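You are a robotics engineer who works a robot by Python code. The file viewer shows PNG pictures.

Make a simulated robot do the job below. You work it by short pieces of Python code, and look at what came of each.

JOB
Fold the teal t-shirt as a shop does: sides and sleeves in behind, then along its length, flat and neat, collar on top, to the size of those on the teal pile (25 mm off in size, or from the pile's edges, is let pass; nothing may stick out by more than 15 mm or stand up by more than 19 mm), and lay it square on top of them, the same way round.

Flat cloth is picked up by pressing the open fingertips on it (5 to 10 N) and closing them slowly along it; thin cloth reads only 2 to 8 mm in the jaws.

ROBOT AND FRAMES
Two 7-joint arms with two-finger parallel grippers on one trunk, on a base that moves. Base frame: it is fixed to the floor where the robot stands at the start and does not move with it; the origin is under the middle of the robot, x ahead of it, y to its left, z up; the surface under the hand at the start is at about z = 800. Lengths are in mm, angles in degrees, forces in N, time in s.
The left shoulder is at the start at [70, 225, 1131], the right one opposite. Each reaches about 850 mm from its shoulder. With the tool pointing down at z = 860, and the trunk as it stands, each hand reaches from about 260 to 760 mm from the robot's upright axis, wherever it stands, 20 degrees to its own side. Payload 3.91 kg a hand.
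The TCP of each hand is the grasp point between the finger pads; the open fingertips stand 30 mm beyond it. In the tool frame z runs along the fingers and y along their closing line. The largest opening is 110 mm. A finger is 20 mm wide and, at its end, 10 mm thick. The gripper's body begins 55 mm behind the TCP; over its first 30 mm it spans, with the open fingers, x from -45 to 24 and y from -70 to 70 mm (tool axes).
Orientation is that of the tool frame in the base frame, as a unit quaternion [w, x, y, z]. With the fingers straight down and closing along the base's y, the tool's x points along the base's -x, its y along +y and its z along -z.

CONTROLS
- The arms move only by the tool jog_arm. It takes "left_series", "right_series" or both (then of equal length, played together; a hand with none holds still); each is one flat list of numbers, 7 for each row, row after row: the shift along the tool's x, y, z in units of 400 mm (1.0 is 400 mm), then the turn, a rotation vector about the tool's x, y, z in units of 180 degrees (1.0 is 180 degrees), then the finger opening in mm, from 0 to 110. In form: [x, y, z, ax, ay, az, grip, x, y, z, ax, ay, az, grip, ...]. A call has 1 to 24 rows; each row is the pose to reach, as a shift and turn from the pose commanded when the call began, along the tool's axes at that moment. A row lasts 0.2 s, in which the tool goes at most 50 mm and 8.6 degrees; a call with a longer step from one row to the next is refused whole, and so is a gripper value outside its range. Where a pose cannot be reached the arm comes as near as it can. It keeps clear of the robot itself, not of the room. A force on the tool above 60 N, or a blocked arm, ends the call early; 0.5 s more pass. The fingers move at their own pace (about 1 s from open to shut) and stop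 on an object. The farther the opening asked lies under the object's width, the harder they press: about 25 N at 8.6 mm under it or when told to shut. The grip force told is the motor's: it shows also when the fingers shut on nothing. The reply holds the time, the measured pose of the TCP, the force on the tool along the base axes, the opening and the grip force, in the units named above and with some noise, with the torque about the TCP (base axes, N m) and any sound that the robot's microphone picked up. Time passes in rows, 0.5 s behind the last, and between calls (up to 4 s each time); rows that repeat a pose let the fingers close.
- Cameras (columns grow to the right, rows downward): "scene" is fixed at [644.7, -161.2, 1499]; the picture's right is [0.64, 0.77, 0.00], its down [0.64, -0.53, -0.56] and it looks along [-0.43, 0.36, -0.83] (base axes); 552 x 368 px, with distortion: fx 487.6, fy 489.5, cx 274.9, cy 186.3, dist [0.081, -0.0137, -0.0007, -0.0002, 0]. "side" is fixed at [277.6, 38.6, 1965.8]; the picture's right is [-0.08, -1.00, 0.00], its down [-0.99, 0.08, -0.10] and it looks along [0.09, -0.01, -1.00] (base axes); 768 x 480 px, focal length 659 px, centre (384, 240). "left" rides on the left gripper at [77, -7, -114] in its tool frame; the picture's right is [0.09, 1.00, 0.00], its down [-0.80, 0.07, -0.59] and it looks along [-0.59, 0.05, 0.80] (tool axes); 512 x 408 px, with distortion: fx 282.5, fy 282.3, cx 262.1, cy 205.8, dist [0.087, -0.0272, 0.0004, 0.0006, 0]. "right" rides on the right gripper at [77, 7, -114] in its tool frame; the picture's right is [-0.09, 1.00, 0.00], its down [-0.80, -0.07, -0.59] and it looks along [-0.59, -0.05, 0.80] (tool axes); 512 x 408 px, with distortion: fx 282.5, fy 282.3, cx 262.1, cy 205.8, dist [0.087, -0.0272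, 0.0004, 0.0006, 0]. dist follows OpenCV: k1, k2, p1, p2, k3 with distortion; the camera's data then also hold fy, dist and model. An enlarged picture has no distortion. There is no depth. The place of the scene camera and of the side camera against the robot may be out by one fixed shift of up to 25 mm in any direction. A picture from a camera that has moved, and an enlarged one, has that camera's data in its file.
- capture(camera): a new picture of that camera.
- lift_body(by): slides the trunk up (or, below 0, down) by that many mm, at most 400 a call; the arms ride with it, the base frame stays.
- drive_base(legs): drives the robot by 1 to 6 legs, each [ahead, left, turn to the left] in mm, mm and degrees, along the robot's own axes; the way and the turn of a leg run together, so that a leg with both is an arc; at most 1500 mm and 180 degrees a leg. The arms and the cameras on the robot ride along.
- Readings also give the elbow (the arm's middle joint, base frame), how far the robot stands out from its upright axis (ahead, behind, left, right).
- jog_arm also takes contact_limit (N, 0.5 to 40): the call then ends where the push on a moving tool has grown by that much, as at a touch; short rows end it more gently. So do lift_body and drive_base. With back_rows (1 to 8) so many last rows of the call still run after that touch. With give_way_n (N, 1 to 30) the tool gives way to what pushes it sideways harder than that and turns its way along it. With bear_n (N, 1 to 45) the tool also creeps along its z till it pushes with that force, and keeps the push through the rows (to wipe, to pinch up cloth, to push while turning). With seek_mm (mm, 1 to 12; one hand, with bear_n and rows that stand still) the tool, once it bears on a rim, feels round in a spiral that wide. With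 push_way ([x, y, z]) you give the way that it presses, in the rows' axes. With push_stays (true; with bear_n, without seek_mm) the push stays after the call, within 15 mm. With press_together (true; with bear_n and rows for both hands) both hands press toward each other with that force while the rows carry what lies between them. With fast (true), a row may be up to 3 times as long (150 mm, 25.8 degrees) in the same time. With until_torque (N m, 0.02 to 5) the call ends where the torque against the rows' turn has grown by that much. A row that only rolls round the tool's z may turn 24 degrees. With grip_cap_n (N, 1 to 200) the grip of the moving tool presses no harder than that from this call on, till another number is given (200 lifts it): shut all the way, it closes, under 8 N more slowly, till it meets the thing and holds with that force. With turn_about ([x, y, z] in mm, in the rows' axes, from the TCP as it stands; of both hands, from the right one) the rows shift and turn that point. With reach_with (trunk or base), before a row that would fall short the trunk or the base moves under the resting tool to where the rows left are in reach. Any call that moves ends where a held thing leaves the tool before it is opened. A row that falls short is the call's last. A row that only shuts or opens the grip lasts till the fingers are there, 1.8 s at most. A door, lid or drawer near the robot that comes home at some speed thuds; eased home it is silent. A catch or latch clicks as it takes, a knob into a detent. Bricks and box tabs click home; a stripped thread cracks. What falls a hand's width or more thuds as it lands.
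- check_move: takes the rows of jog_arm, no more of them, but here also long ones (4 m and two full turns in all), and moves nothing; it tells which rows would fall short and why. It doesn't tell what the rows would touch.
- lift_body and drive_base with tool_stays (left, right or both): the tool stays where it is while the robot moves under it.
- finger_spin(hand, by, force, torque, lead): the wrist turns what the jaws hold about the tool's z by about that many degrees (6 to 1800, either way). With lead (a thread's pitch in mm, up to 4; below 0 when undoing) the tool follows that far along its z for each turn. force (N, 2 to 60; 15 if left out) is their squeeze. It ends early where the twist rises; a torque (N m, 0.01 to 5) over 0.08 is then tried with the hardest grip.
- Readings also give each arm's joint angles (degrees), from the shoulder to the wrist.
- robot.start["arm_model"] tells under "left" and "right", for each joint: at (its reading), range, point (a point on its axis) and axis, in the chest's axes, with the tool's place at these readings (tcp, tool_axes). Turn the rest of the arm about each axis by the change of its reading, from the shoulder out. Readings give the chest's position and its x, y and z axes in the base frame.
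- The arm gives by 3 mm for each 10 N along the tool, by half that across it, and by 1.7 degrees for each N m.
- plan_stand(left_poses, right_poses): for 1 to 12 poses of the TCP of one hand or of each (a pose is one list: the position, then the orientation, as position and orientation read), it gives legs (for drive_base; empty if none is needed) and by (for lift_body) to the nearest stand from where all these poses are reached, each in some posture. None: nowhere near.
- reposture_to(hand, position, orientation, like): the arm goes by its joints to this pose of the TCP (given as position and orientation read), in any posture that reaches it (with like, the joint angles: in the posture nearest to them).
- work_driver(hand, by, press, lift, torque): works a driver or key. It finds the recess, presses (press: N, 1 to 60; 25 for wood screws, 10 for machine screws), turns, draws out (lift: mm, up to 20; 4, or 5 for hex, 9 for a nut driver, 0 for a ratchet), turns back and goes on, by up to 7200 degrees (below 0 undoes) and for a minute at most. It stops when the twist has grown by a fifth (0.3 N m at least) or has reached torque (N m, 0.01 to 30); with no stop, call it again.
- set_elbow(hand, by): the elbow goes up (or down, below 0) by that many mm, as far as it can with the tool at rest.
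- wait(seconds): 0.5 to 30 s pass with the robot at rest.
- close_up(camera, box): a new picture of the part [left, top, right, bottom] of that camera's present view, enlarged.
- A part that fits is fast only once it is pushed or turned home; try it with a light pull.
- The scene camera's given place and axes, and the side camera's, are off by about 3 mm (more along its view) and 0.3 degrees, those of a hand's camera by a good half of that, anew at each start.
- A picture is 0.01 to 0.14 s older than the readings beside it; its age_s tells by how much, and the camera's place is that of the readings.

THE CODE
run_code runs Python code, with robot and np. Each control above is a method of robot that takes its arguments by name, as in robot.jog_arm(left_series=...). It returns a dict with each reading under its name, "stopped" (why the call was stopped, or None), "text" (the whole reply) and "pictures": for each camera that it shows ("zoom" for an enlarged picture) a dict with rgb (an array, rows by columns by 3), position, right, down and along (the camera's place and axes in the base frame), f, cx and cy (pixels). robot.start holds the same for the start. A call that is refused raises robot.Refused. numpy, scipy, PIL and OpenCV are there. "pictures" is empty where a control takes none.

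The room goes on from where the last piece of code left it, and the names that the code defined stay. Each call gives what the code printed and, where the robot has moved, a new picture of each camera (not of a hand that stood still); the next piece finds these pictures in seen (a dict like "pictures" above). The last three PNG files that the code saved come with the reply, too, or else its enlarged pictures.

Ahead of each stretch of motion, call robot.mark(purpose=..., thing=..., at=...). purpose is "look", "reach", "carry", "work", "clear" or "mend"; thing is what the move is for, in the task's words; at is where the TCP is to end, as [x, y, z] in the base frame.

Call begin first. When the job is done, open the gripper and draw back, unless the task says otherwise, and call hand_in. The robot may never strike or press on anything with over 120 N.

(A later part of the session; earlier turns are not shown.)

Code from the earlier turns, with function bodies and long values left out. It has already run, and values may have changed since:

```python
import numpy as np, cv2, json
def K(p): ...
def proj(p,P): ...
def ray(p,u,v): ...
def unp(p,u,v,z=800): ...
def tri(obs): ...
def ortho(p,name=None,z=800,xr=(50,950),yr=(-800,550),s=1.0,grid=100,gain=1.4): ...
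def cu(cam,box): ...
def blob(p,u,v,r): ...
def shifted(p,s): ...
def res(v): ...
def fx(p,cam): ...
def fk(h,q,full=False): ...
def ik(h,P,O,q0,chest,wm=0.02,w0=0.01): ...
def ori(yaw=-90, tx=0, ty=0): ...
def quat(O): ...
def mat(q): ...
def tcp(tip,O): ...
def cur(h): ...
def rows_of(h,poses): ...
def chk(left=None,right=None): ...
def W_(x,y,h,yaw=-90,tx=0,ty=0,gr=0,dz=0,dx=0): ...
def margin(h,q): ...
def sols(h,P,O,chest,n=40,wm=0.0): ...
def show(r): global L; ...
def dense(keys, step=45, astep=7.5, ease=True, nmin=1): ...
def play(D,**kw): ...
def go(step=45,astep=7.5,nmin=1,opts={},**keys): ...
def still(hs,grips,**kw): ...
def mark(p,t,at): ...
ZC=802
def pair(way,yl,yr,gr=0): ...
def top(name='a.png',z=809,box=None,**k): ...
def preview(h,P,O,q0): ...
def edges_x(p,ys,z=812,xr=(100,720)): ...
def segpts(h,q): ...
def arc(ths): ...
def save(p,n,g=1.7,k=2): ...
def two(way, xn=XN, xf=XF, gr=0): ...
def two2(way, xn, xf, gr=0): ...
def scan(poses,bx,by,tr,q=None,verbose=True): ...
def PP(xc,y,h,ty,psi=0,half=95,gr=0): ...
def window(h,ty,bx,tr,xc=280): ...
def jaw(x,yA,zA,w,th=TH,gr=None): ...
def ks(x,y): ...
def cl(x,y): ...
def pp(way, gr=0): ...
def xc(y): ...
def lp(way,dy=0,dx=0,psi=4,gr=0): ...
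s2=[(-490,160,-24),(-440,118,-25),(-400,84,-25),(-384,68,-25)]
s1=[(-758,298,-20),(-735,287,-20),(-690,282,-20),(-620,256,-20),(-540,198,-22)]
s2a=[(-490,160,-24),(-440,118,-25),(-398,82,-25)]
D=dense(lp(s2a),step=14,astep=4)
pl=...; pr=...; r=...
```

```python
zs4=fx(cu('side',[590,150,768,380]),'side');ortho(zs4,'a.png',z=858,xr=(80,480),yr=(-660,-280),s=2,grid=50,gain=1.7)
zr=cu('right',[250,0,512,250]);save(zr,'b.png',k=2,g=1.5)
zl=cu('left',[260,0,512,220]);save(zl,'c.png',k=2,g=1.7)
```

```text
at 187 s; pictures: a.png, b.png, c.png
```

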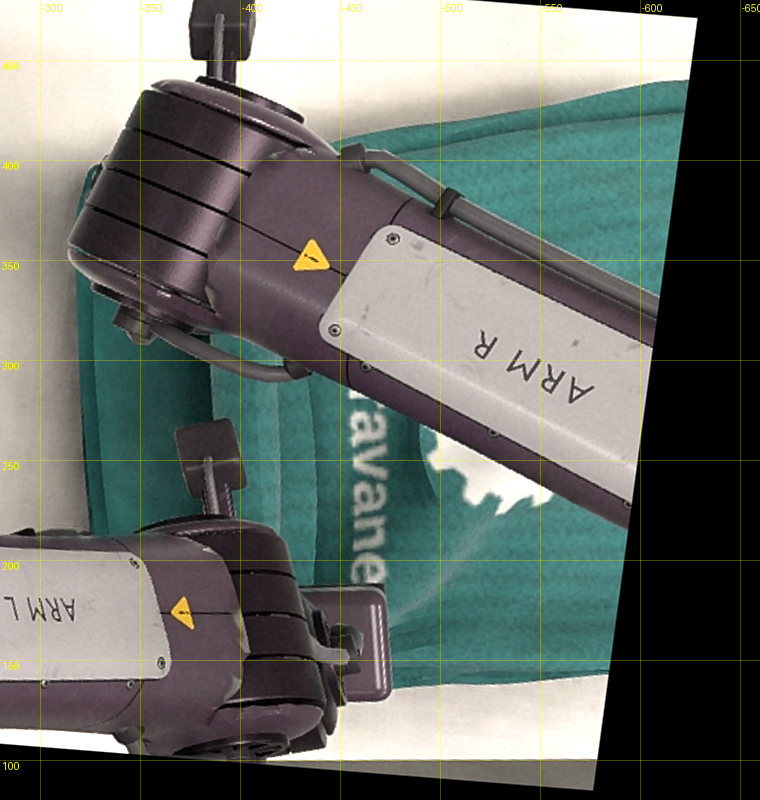

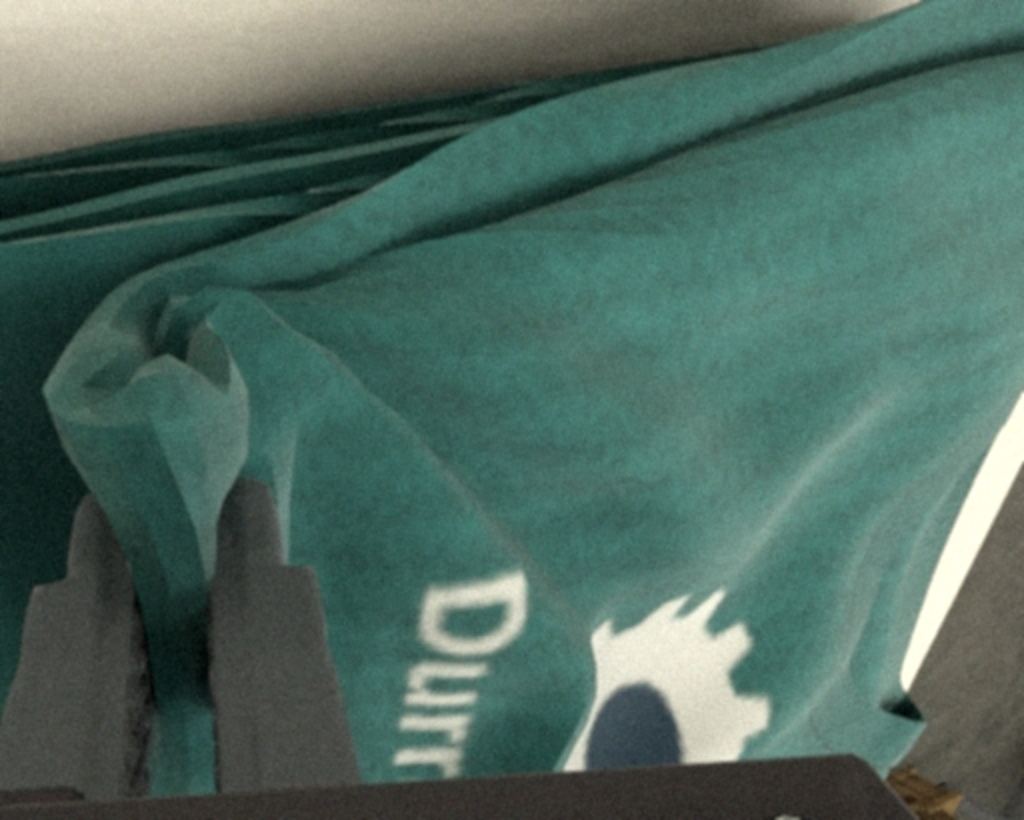

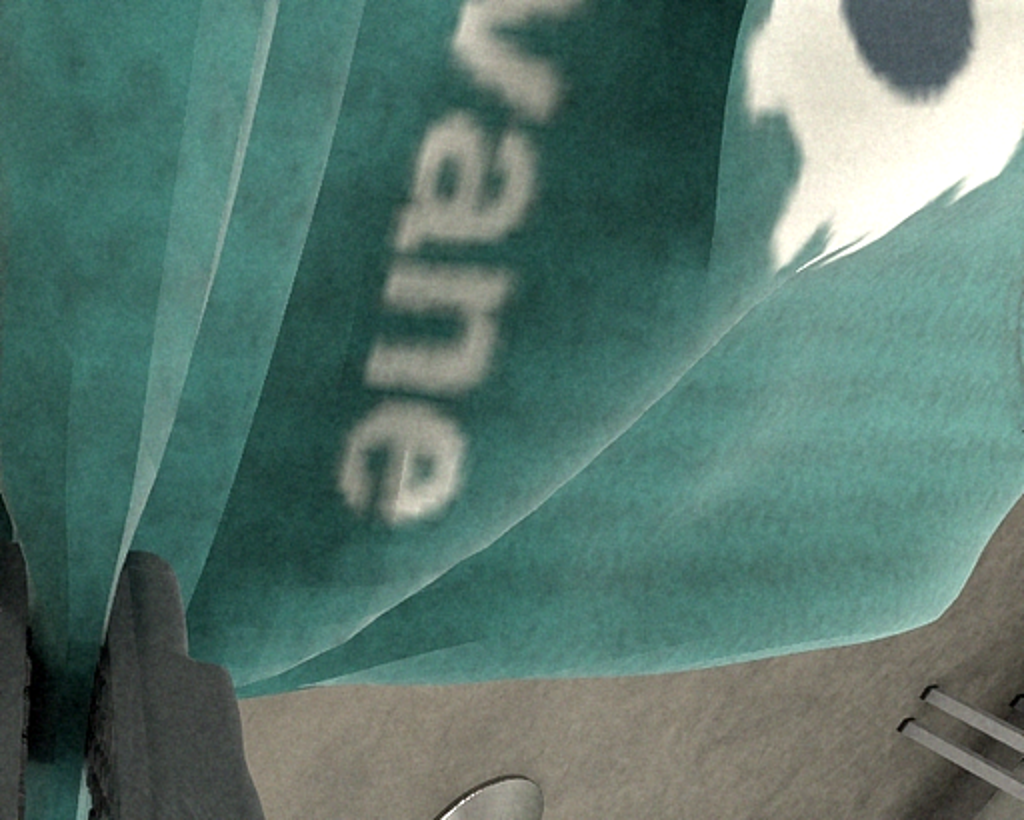

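```python
def so(px,py,z=858,xr1=480,yr1=-280,s=2,p=None):
    p=p or zs4;return (p,*proj(p,np.array([xr1-py/s,yr1-px/s,z])))
print('e',tri([(zl,403/2,467/2),so(367,567)]))
print('a',tri([(zl,470/2,180/2),so(367,490)]))
print('gear centre',tri([(zl,908/2,12/2),(zr,635/2,752/2)]))
print('tooth',tri([(zl,780/2,262/2),so(467,503)]),tri([(zl,755/2,112/2),so(440,470)]))
for z in (845,860): print(z,'collar near',np.round(unp(zr,925/2,720/2,z)),'sh near',np.round(unp(zl,940/2,620/2,z)))
s3=[(-382,72,-23),(-369,66,-20)]
ret=[(-352,110,-19),(-350,150,-10)]
k=lp(s3+ret,dx=-2,psi=3.3);r=chk(k['left'],k['right'])
```

```text
e (array([ 199.54347942, -444.41917972,  900.18891743]), [array([-1.8,  1.7]), array([ 0.4, -0.8])])
a (array([ 235.75070012, -447.55990725,  892.51029647]), [array([ 0.1, -0.4]), array([-0. ,  0.1])])
gear centre (array([ 263.75198424, -520.14995121,  890.64145461]), [array([-6.3, -1.1]), array([3.3, 1.1])])
tooth (array([ 231.43695592, -485.56633206,  913.44103316]), [array([-2.9,  5. ]), array([-0.1, -1.7])]) (array([ 247.00640153, -475.18557034,  908.0768226 ]), [array([-2.3,  5.7]), array([-0.3, -1.6])])
845 collar near [ 154. -780.  845.] sh near [ 116. -781.  845.]
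860 collar near [ 178. -741.  860.] sh near [ 128. -740.  860.]
every row is in reach
at 187 s; pictures: scene, side
```

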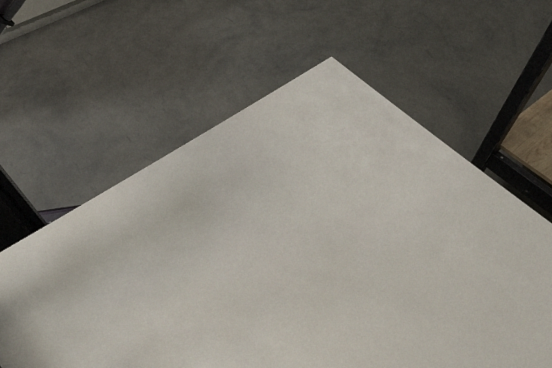

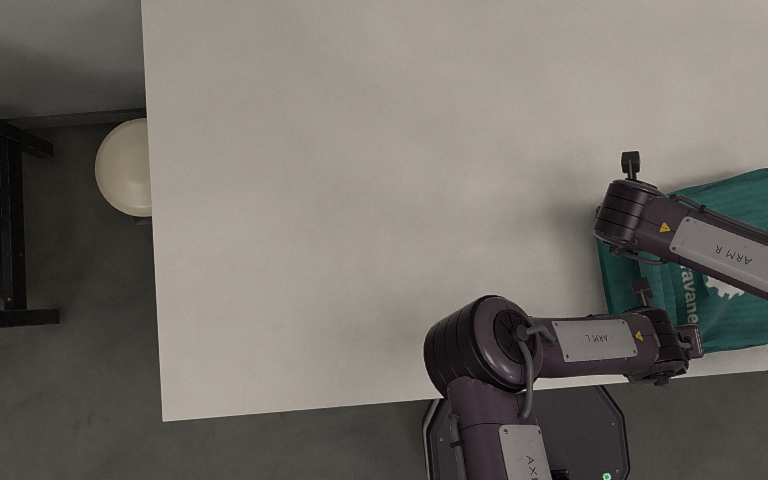

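```python
s3=[(-385,73,-23),(-372,67,-21)]
mark('carry','folded teal t-shirt',lp(s3,dx=-2,psi=3.3)['left'][-1][0])
r=play(dense(lp(s3,dx=-2,psi=3.3),step=7,astep=2))
if not r['stopped']:
    k=lp([(-362,80,-21),(-346,108,-18),(-345,160,-8)],dx=-2,psi=3.3,gr=30)
    r=chk(k['left'],k['right'])
    if 'every row' in r['text']:
        mark('clear','folded teal t-shirt',k['left'][-1][0])
        still(('left','right'),[30])
        play(dense(k,step=14,astep=3))
pr=robot.capture(camera='right')['pictures']['right'];pl=robot.capture(camera='left')['pictures']['left']
ortho(pr,'a.png',z=875,xr=(80,480),yr=(-780,-280),s=2,grid=50,gain=1.4)
zs4=fx(cu('side',[590,150,768,380]),'side');ortho(zs4,'b.png',z=865,xr=(80,480),yr=(-660,-280),s=2,grid=50,gain=1.7);
```

```text
t 188.1 stopped None
  left tip [ 168.6 -381.7  873.6] z [ 0.02 -0.37 -0.93] F [1.4, -3.7, 8.5] w 9.6 24.5 q [  71.    7. -127.   93.  -28.  -18.  -10.]
  right tip [ 352.5 -371.4  872.3] z [ 0.03 -0.38 -0.92] F [1.9, -3.0, 11.6] w 10.7 25.0 q [  68.  -11. -124.   39.  -73.   -6.  -34.]
  base [-144.7, -292.1, 0.4] chest [-140.7, -292.7, 1426.2] {}
every row is in reach
t 195.2 stopped None
  left tip [ 169.  -381.6  875.9] z [ 0.03 -0.35 -0.94] F [0.8, 1.4, -0.3] w 30.2 0.0 q [  72.    6. -126.   93.  -30.  -19.   -8.]
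  right tip [ 352.9 -371.8  874.4] z [ 0.03 -0.4  -0.92] F [0.4, 1.5, 1.3] w 30.0 0.1 q [  68.  -11. -124.   39.  -74.   -6.  -34.]
  base [-144.7, -292.0, 0.4] chest [-138.9, -291.1, 1426.0] {'left_mean force': [0.78, 1.28, 0.11], 'right_mean force': [0.59, 1.42, 1.58]}
t 197.3 stopped None
  left tip [ 166.2 -346.6  955.9] z [ 0.01 -0.14 -0.99] F [1.2, -1.0, -1.1] w 30.2 0.0 q [  83.    4. -119.  104.  -54.  -15.    8.]
  right tip [ 349.1 -339.2  957.4] z [-0.   -0.1  -0.99] F [-0.9, 0.9, 0.7] w 30.0 0.0 q [  80.    8. -110.   70.  -72.   -5.  -30.]
  base [-144.8, -292.0, 0.4] chest [-138.7, -291.7, 1426.1] {}
at 197 s; pictures: scene, right, left, side, a.png, b.png
```

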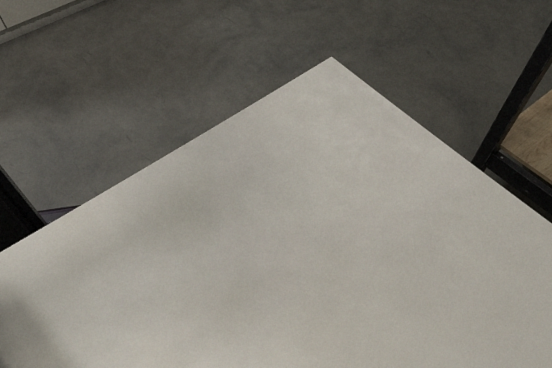

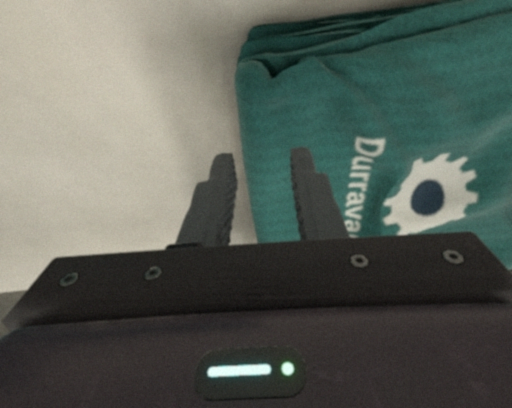

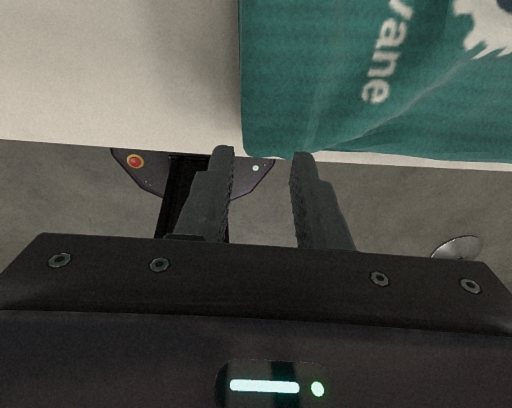

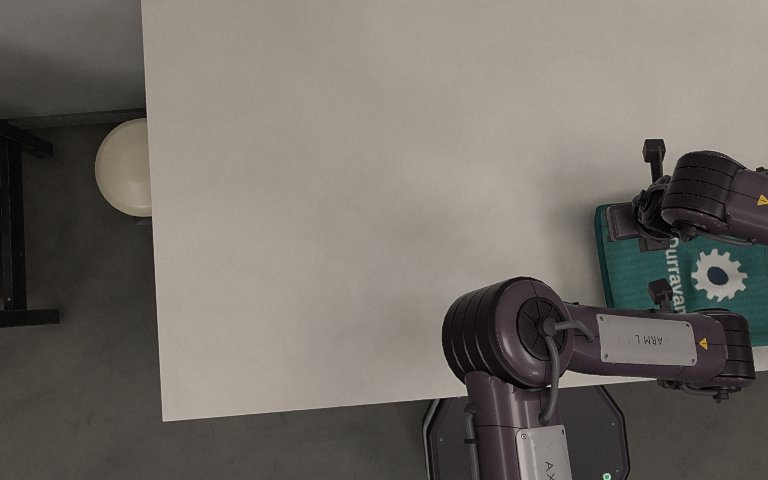

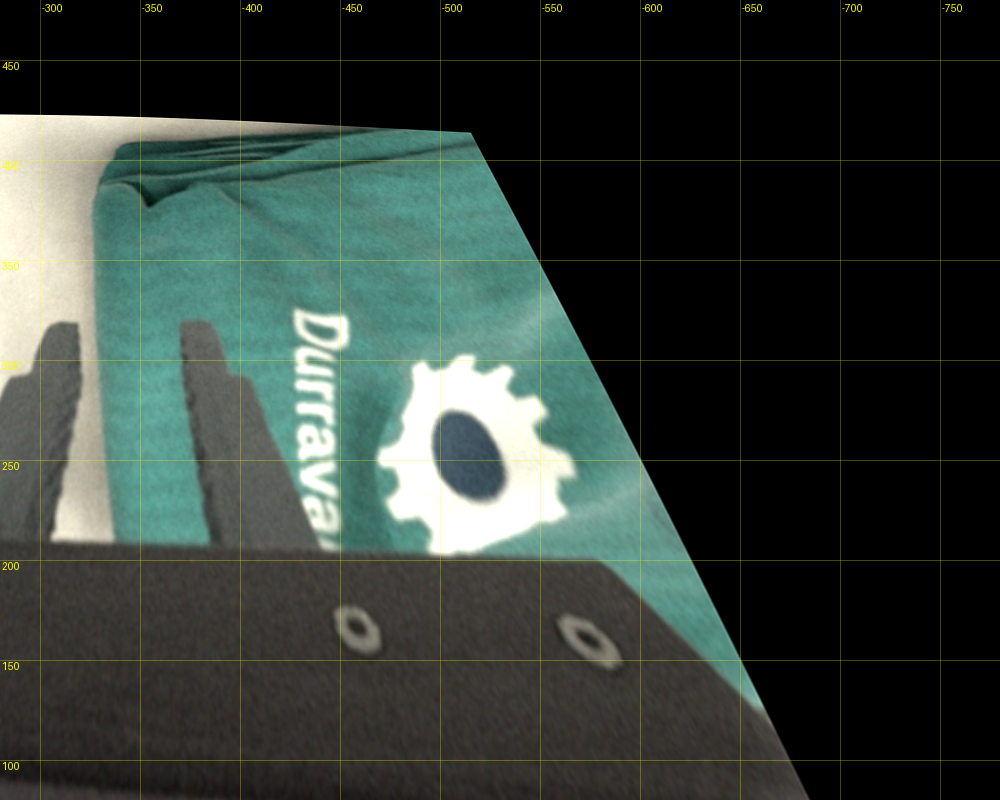

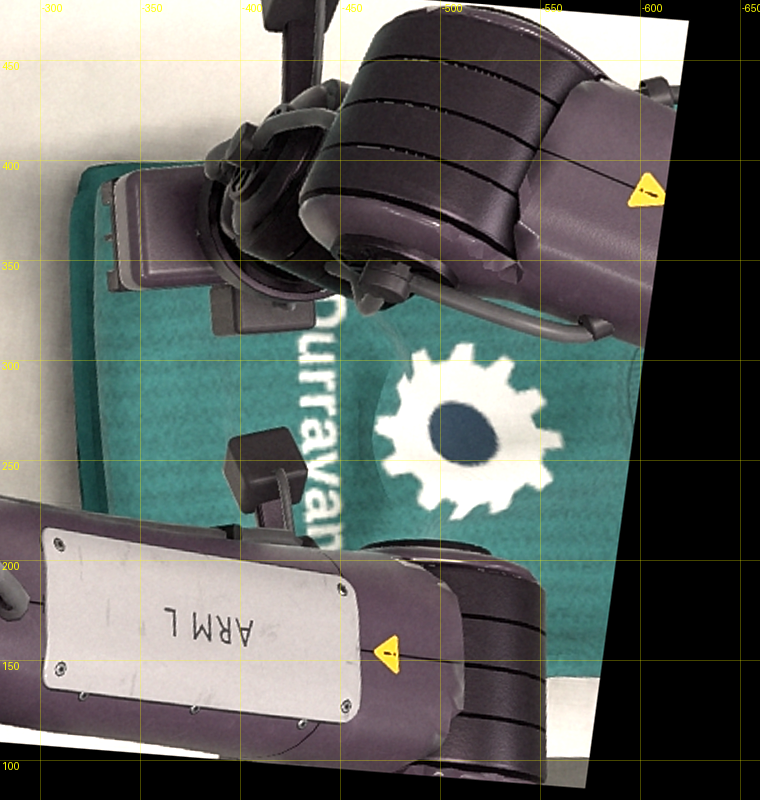

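```python
def gray(p):
    g_=p['rgb'].astype(np.float32).mean(2);return g_
def patch(p,G_,x,y,z,r=12,s=1.0):
    xs,ys=np.meshgrid(np.arange(-r,r+.1,s)+x,np.arange(-r,r+.1,s)+y,indexing='ij')
    uv=proj(p,np.stack([xs,ys,np.full_like(xs,z)],-1)).astype(np.float32)
    return cv2.remap(G_,uv[...,0],uv[...,1],cv2.INTER_LINEAR,borderValue=float('nan'))
def sweep(pa,pb,x,y,z0=880,zs=np.arange(845,935,1.),r=12,slop=3):
    Ga,Gb=gray(pa),gray(pb);uv=proj(pa,np.array([x,y,z0]));best=(-2,)
    for z in zs:
        X=unp(pa,uv[0],uv[1],z);A=patch(pa,Ga,X[0],X[1],z,r);B=patch(pb,Gb,X[0],X[1],z,r+slop)
        if np.isnan(A).any() or np.isnan(B).any(): continue
        m=cv2.matchTemplate(B,A,cv2.TM_CCOEFF_NORMED);ii=np.arange(-slop,slop+1);m=m-0.004*(ii[:,None]**2+ii[None]**2)
        if m.max()>best[0]: best=(round(float(m.max()),2),np.round(X))
    return best
zr=cu('right',[330,110,512,250]);zl=cu('left',[330,0,512,130])
zs5=fx(cu('side',[655,230,768,320]),'side')
for x,y in ((310,-442),(285,-440),(255,-440),(228,-441),(298,-490),(305,-512),(295,-533),(261,-557),(265,-472),(240,-477),(225,-505),(263,-511),(235,-548)):
    print((x,y),'R',sweep(zs5,zr,x,y,865),'L',sweep(zs5,zl,x,y,865))
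save(cu('right',[200,0,512,250]),'a.png',k=2,g=1.5);save(cu('left',[220,0,512,200]),'b.png',k=2,g=1.7)
```

```text
(310, -442) R (0.51, array([ 307., -416.,  924.])) L (-2,)
(285, -440) R (0.86, array([ 285., -432.,  882.])) L (-2,)
(255, -440) R (0.87, array([ 255., -432.,  882.])) L (-2,)
(228, -441) R (0.59, array([ 229., -433.,  883.])) L (0.89, array([ 229., -427.,  897.]))
(298, -490) R (0.85, array([ 297., -481.,  884.])) L (-2,)
(305, -512) R (0.94, array([ 304., -503.,  883.])) L (-2,)
(295, -533) R (0.97, array([ 295., -524.,  882.])) L (-2,)
(261, -557) R (0.87, array([ 261., -542.,  893.])) L (-2,)
(265, -472) R (0.96, array([ 265., -458.,  895.])) L (-2,)
(240, -477) R (0.95, array([ 241., -460.,  901.])) L (0.43, array([ 240., -482.,  855.]))
(225, -505) R (0.8, array([ 226., -487.,  900.])) L (0.89, array([ 227., -481.,  912.]))
(263, -511) R (0.88, array([ 263., -495.,  897.])) L (-2,)
(235, -548) R (0.94, array([ 236., -531.,  896.])) L (-2,)
at 197 s; pictures: a.png, b.png
```

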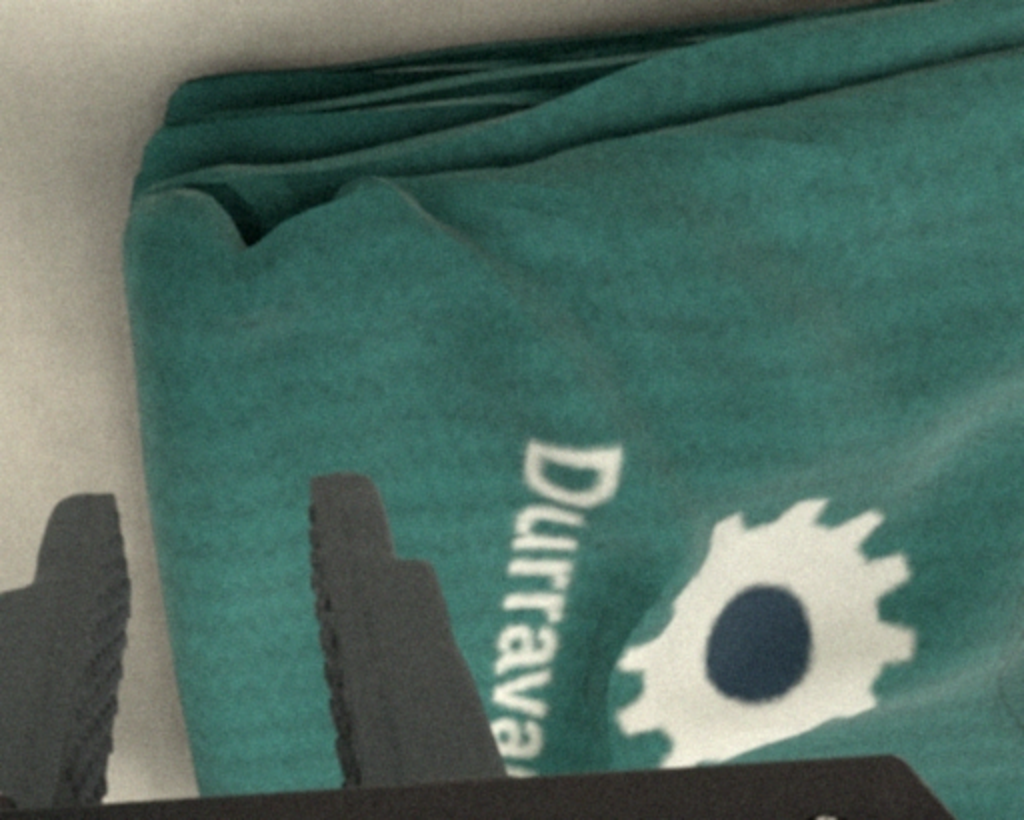

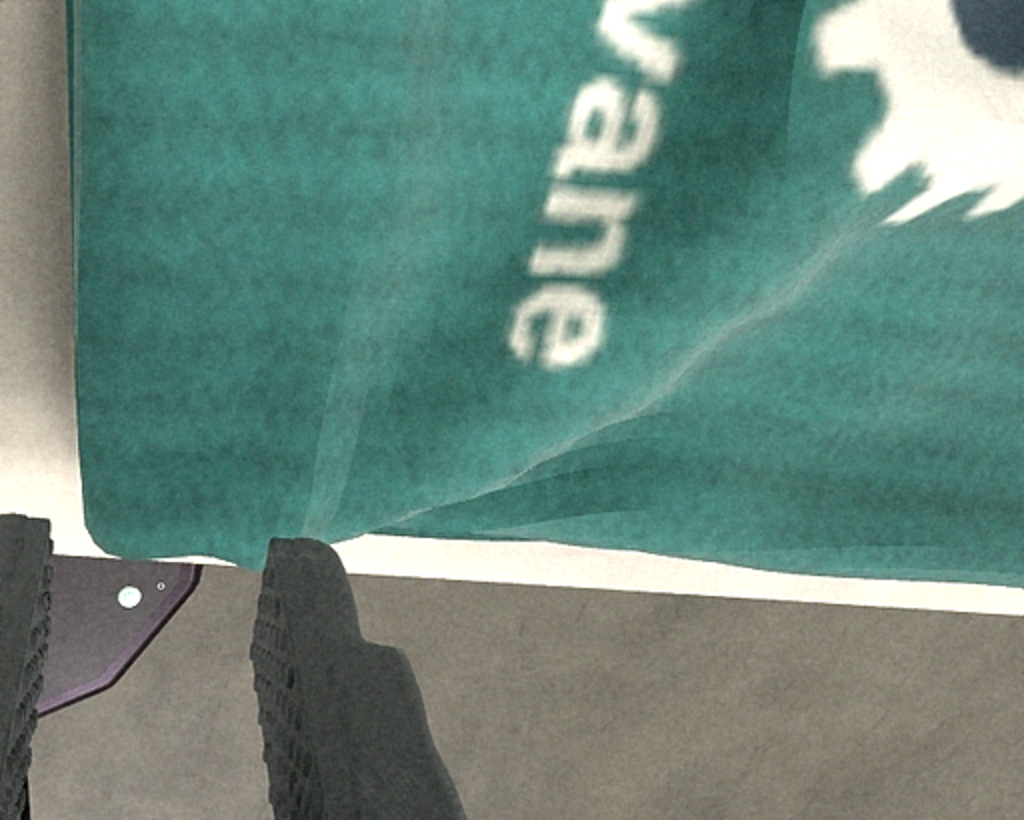

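```python
kl=[W_(185,-260,185,-180,gr=10),W_(215,-150,200,-180,gr=6)]
kr=[W_(372,-440,250,182,gr=10),W_(392,-560,305,184,gr=6)]
D=dense(dict(left=kl,right=kr),step=35);r=chk(D['left'],D['right'])
if 'every row' in r['text']:
    mark('look','folded teal t-shirt on the pile',kr[-1][0]);play(D)
    PR2=robot.capture(camera='right')['pictures']['right']
    zr=cu('right',[90,0,450,250]);ortho(zr,'a.png',z=875,xr=(80,480),yr=(-780,-280),s=2,grid=50,gain=1.4)
    zs4=fx(cu('side',[590,150,768,380]),'side');ortho(zs4,'b.png',z=870,xr=(80,480),yr=(-660,-280),s=2,grid=50,gain=1.7)
    save(zr,'c.png',k=2,g=1.5)
```

```text
every row is in reach
t 199.6 stopped None
  left tip [ 215.2 -150.5 1002.5] z [-0. -0. -1.] F [-0.4, 1.1, 0.1] w 7.3 0.1 q [  96.   35. -124.  118.  -60.  -10.  -12.]
  right tip [ 390.5 -560.1 1107.3] z [-0. -0. -1.] F [-0.5, 0.1, 0.6] w 8.0 0.1 q [ 104.   44. -116.   87.  -74.   10.  -51.]
  base [-144.8, -291.9, 0.4] chest [-139.0, -291.2, 1428.5] {}
at 200 s; pictures: scene, right, left, side, a.png, b.png, c.png
```

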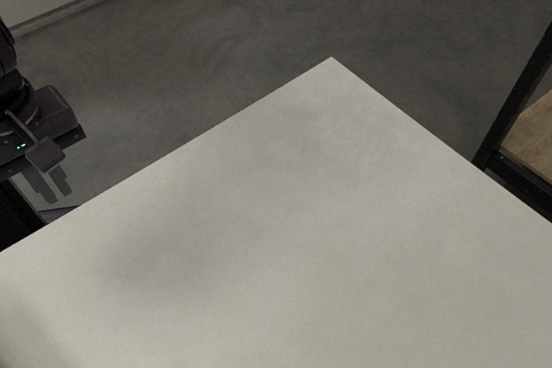

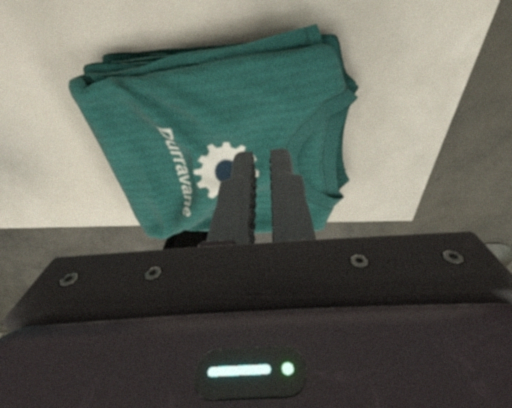

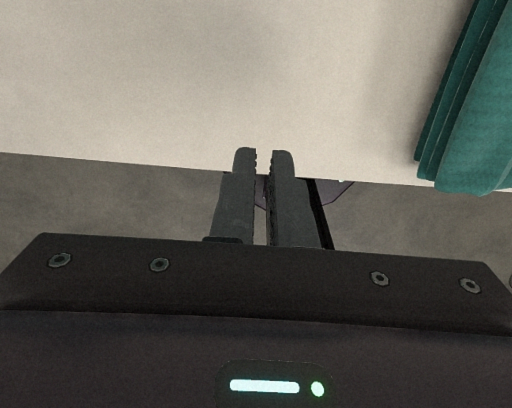

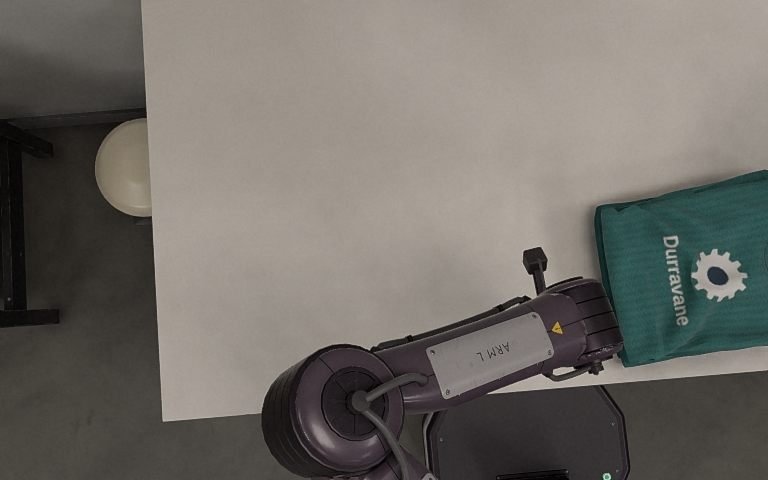

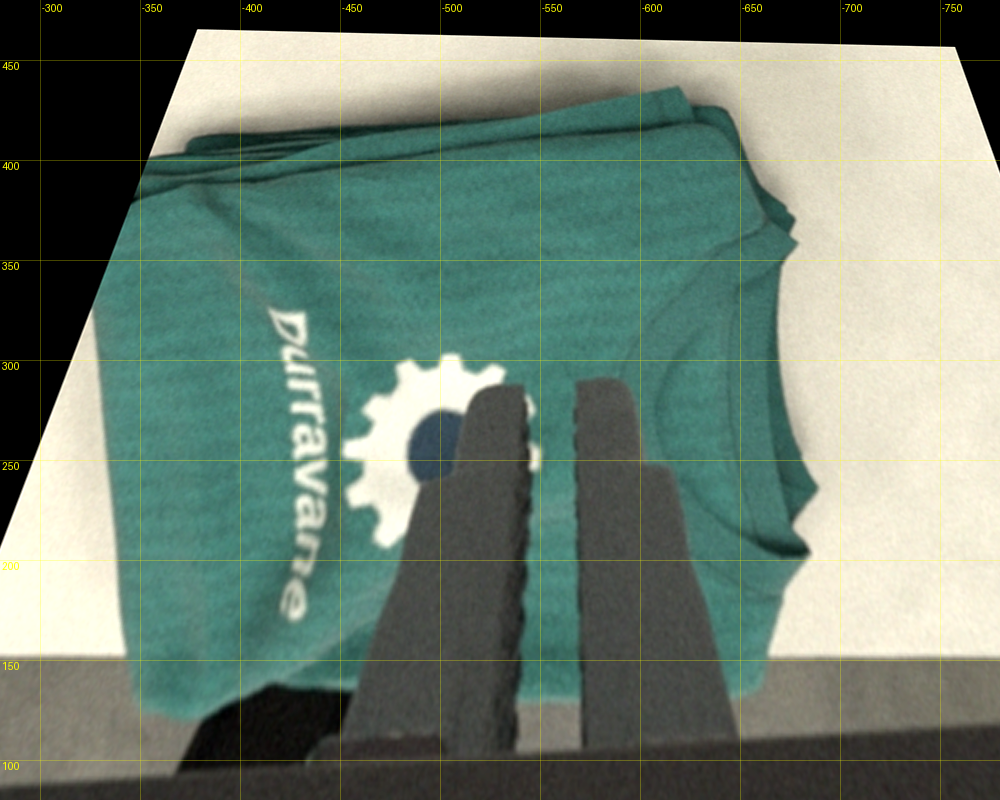

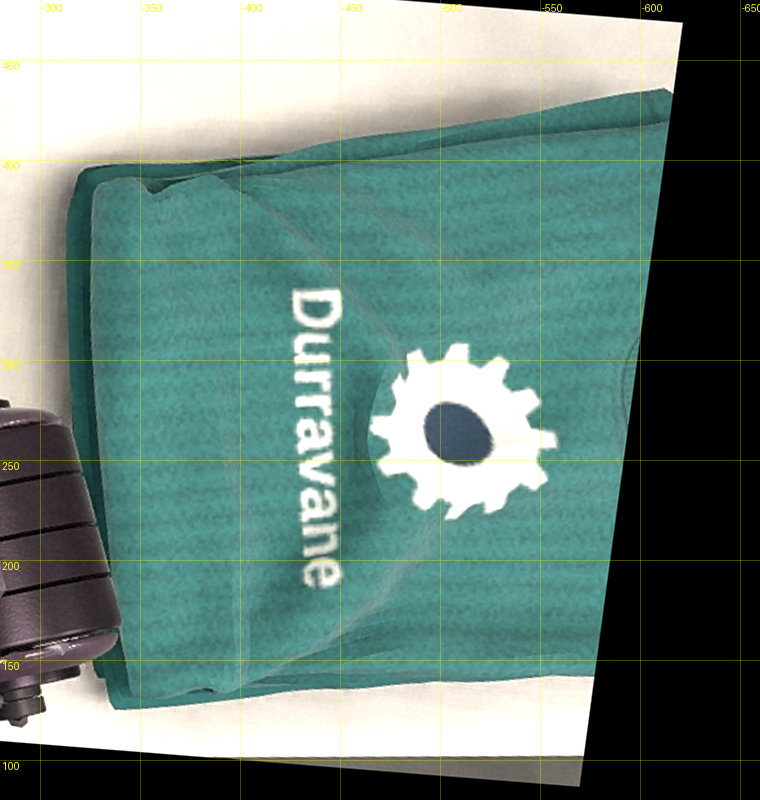

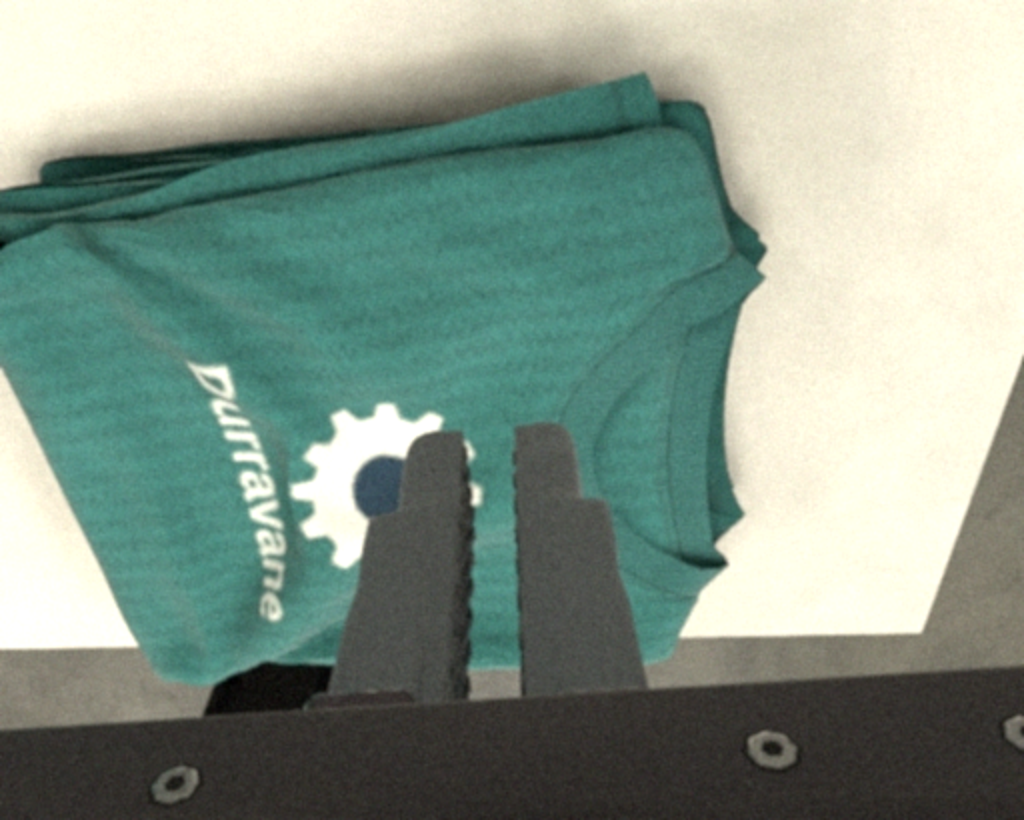

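```python
PR197=pr;zr2=cu('right',[130,90,270,240]);zs5=fx(cu('side',[650,215,768,335]),'side')
for x,y in ((322,-438),(290,-436),(255,-438),(228,-440),(195,-440),(298,-488),(303,-508),(265,-470),(242,-474),(227,-484),(263,-497)):
    a=sweep(zs5,zr2,x,y,870,r=10);b=sweep(PR197,zr2,*(a[1][:2] if len(a)>1 else (x,y)),a[1][2] if len(a)>1 else 885,r=10)
    print((x,y),'side-R2',a,'R1-R2',b)
zr3=cu('right',[270,10,370,120]);save(zr3,'a.png',k=2,g=1.5)
zs6=fx(cu('side',[700,160,768,210]),'side');save(zs6,'b.png',k=1.2,g=1.7)
pl=robot.capture(camera='left')['pictures']['left'];zl=cu('left',[380,0,512,210]);save(zl,'c.png',k=2,g=1.7)
```

```text
(322, -438) side-R2 (0.36, array([ 319., -410.,  934.])) R1-R2 (0.93, array([ 284., -437.,  880.]))
(290, -436) side-R2 (0.83, array([ 290., -432.,  879.])) R1-R2 (0.92, array([ 291., -432.,  880.]))
(255, -438) side-R2 (0.92, array([ 255., -435.,  877.])) R1-R2 (0.94, array([ 257., -434.,  879.]))
(228, -440) side-R2 (0.8, array([ 228., -436.,  878.])) R1-R2 (0.75, array([ 230., -435.,  880.]))
(195, -440) side-R2 (0.45, array([ 196., -429.,  894.])) R1-R2 (0.72, array([ 208., -424.,  905.]))
(298, -488) side-R2 (0.89, array([ 298., -484.,  878.])) R1-R2 (0.98, array([ 300., -481.,  882.]))
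(303, -508) side-R2 (0.94, array([ 303., -504.,  878.])) R1-R2 (0.98, array([ 305., -502.,  881.]))
(265, -470) side-R2 (0.96, array([ 265., -460.,  891.])) R1-R2 (0.94, array([ 266., -459.,  892.]))
(242, -474) side-R2 (0.95, array([ 242., -462.,  896.])) R1-R2 (0.97, array([ 243., -461.,  897.]))
(227, -484) side-R2 (0.97, array([ 228., -469.,  900.])) R1-R2 (0.79, array([ 227., -470.,  899.]))
(263, -497) side-R2 (0.91, array([ 263., -488.,  888.])) R1-R2 (0.94, array([ 263., -488.,  888.]))
at 200 s; pictures: a.png, b.png, c.png
```

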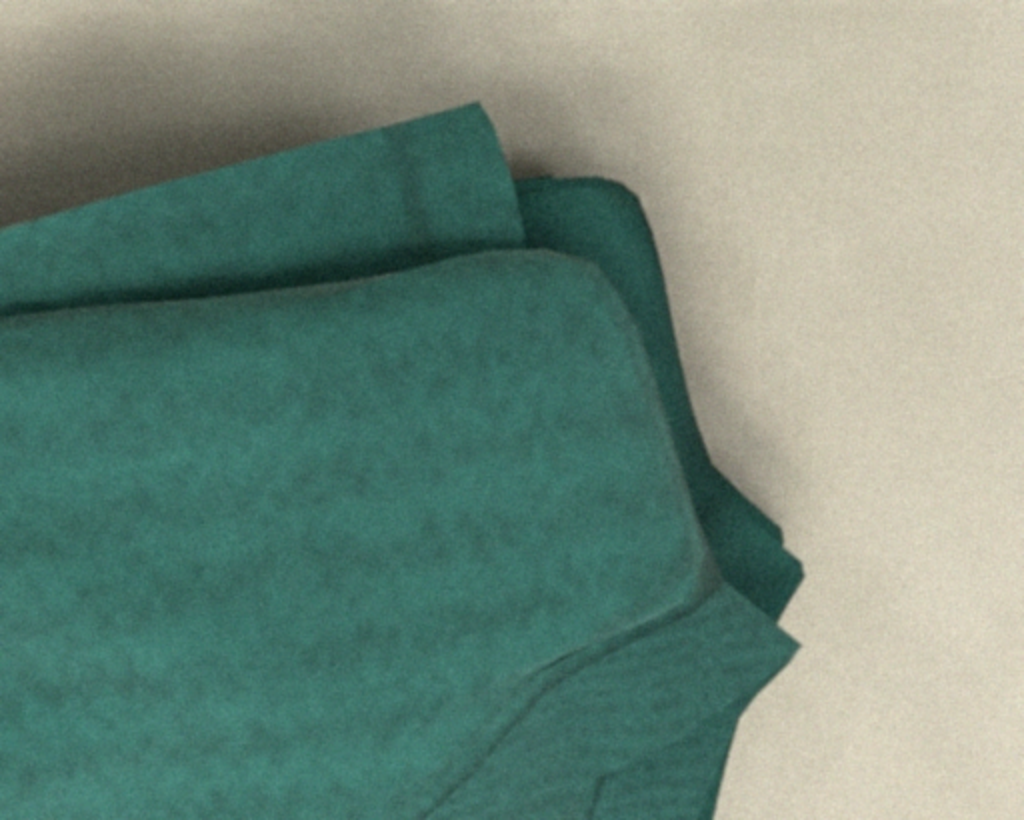

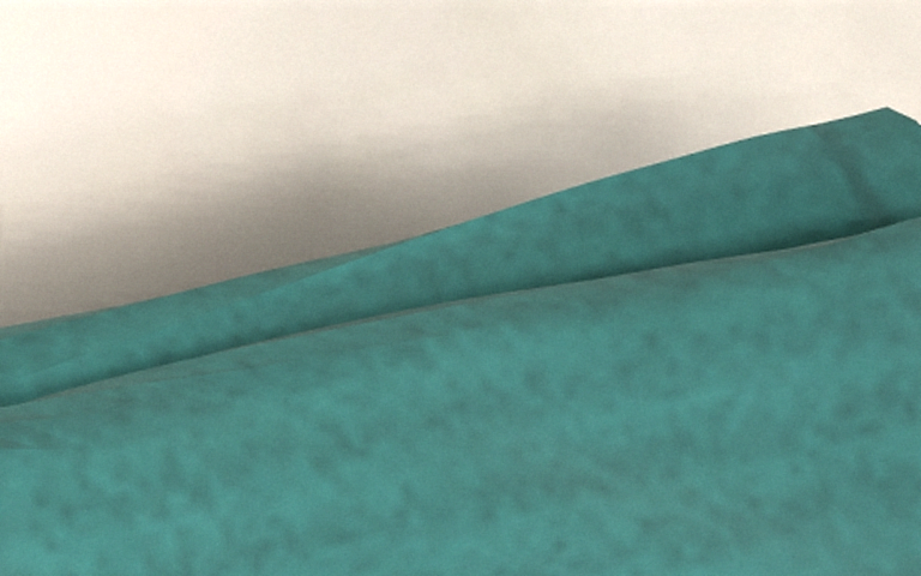

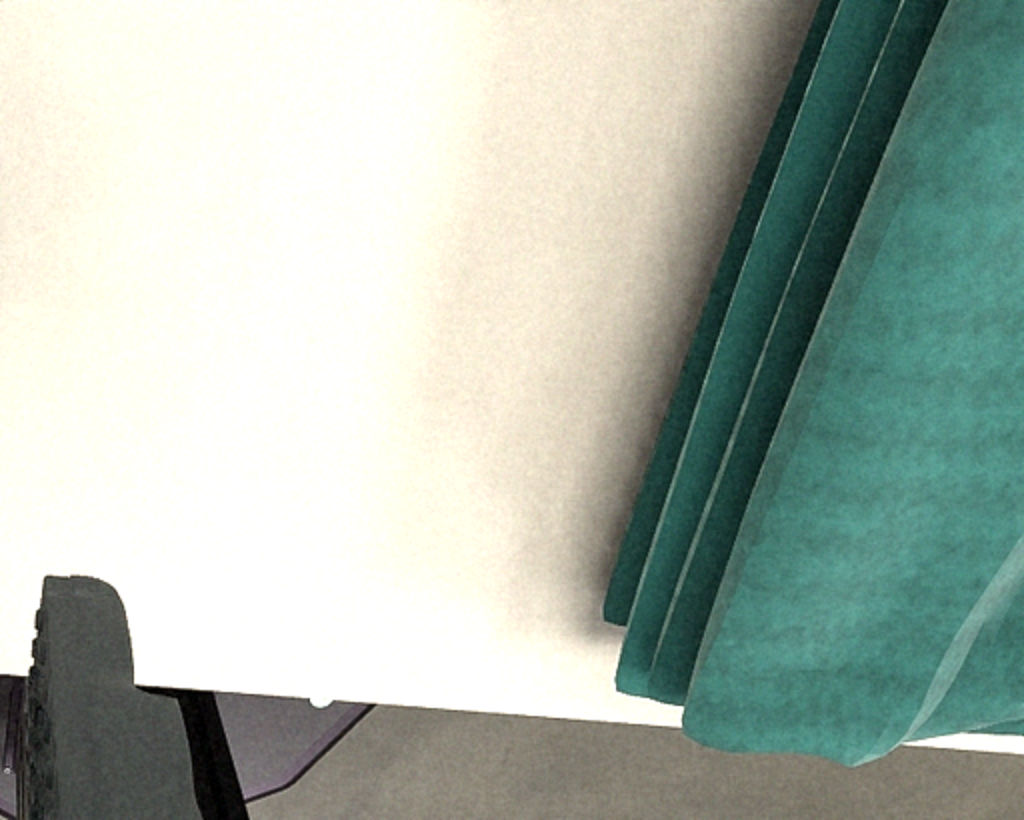

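```python
print('hem corner',tri([(zr3,240,51),(zs6,887/1.2,107/1.2)]))
def oo(p,px,py,z,xr1=480,yr1=-280,s=2): return (p,*proj(p,np.array([xr1-py/s,yr1-px/s,z])))
print('near peak',tri([(zl,855/2,765/2),oo(PR2,186,719,875),oo(zs4,222,693,870)]))
print('near corner',tri([(zl,690/2,735/2),oo(PR2,140,710,875),oo(zs4,135,696,870)]))
print('far notch',tri([oo(PR197,150,207,875),oo(zs4,154,194,870)]),'far peak',tri([oo(PR197,208,183,875),oo(zs4,213,174,870),oo(PR2,190,184,875)]))
def cx(xc_,y,z,yaw,ty,gr): return W_(xc_,y,z-ZC,yaw,0,ty,gr=gr)
kl=[cx(228,-250,975,-140,-8,35),cx(240,-340,925,-95,-15,60),cx(240,-358,893,-88,-15,60)]
kr=[cx(330,-510,1030,150,12,35),cx(255,-450,940,100,25,60),cx(240,-428,900,92,28,60)]
D=dense(dict(left=kl,right=kr),step=35);print(len(D['left']));r=chk(D['left'],D['right'])
r=chk([kl[-1],cx(240,-358,870,-88,-15,60),cx(240,-358,870,-88,-15,60),cx(240,-358,870,-88,-15,60)],[kr[-1],cx(240,-430,881,92,28,60),cx(245,-500,881,92,28,60),cx(252,-580,881,92,28,60)])
```

```text
hem corner (array([ 436.86324555, -621.76010316,  855.28353901]), [array([-2.2, -5.4]), array([6.1, 7. ])])
near peak (array([ 137.90606906, -382.7534278 ,  894.93260635]), [array([-4.9,  0.3]), array([0. , 0.5]), array([ 2. , -2.1])])
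near corner (array([ 131.25923291, -349.49182616,  876.93933658]), [array([-4. ,  2.3]), array([-1.6, -1.9]), array([5.9, 1.5])])
far notch (array([ 380.23769783, -352.05429782,  887.25925305]), [array([-1.9, -1.5]), array([1.9, 0.9])]) far peak (array([ 390.65073204, -380.58118197,  886.40028299]), [array([-0.6, -0.3]), array([0.8, 0.4]), array([-0.1, -0.2])])
14
every row is in reach
every row is in reach
at 200 s; pictures: scene, side
```

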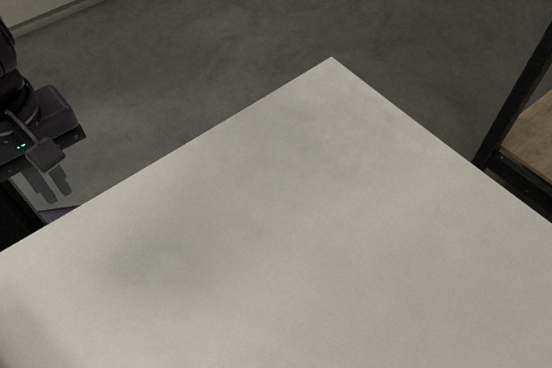

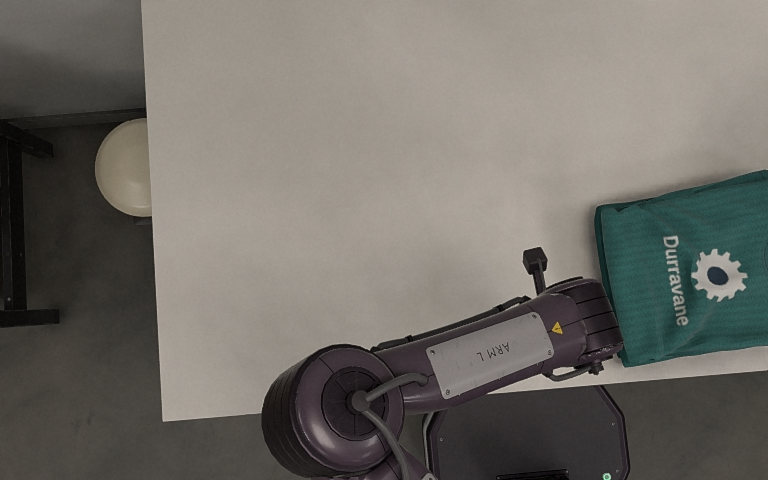

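```python
mark('mend','folded teal t-shirt on the pile',cx(252,-580,879,92,28,60)[0])
kl[-1]=cx(240,-356,882,-88,-15,60);kr[-1]=cx(240,-426,892,92,28,60)
r=play(dense(dict(left=kl,right=kr),step=35))
if not r['stopped']:
    still(('left',),[60]*6,bear_n=5,push_stays=True)
    r=go(step=10,right=[cx(240,-433,882,92,28,60),cx(243,-480,881,92,28,60),cx(248,-535,880,92,28,60),cx(252,-572,880,92,26,60),cx(255,-590,915,92,20,60)])
    save(cu('right',[60,0,460,250]),'a.png',k=2,g=1.5)
```

```text
t 203.7 stopped None
  left tip [ 241.  -354.5  881.1] z [ 0.01 -0.25 -0.97] F [1.4, -1.2, -0.7] w 60.2 0.1 q [  64.   12. -108.   82.  -49.  -16.   66.]
  right tip [ 240.9 -425.6  891.5] z [ 0.    0.47 -0.88] F [-1.7, -0.4, 0.6] w 60.5 0.1 q [  60.   53. -106.   98.  -34.   -0.   34.]
  base [-144.8, -292.0, 0.4] chest [-139.6, -292.8, 1425.9] {}
t 205.4 stopped None
  left tip [ 239.7 -358.6  869.6] z [ 0.   -0.26 -0.97] F [0.3, -1.4, 2.2] w 60.2 0.0 q [  62.   10. -108.   79.  -48.  -16.   64.]
  right tip [ 240.7 -425.5  891.5] z [ 0.    0.47 -0.88] F [-1.7, -0.5, 0.6] w 60.5 0.1 q [  60.   53. -106.   98.  -34.   -0.   34.]
  base [-144.7, -291.9, 0.4] chest [-140.0, -292.6, 1425.9] {'left_mean force': [0.63, -0.87, -0.89], 'right_mean force': [-1.76, -0.44, 0.67]}
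t 210.6 stopped None
  left tip [ 240.  -359.9  867.7] z [-0.   -0.26 -0.97] F [-1.1, -1.0, 4.8] w 60.3 0.2 q [  62.   10. -108.   78.  -47.  -16.   64.]
  right tip [ 255.1 -590.7  914.5] z [-0.    0.34 -0.94] F [0.3, 0.9, -1.0] w 59.5 0.0 q [  70.   68. -110.   94.  -43.    8.   23.]
  base [-144.7, -292.0, 0.4] chest [-140.3, -293.3, 1425.7] {}
at 211 s; pictures: scene, right, left, side, a.png
```

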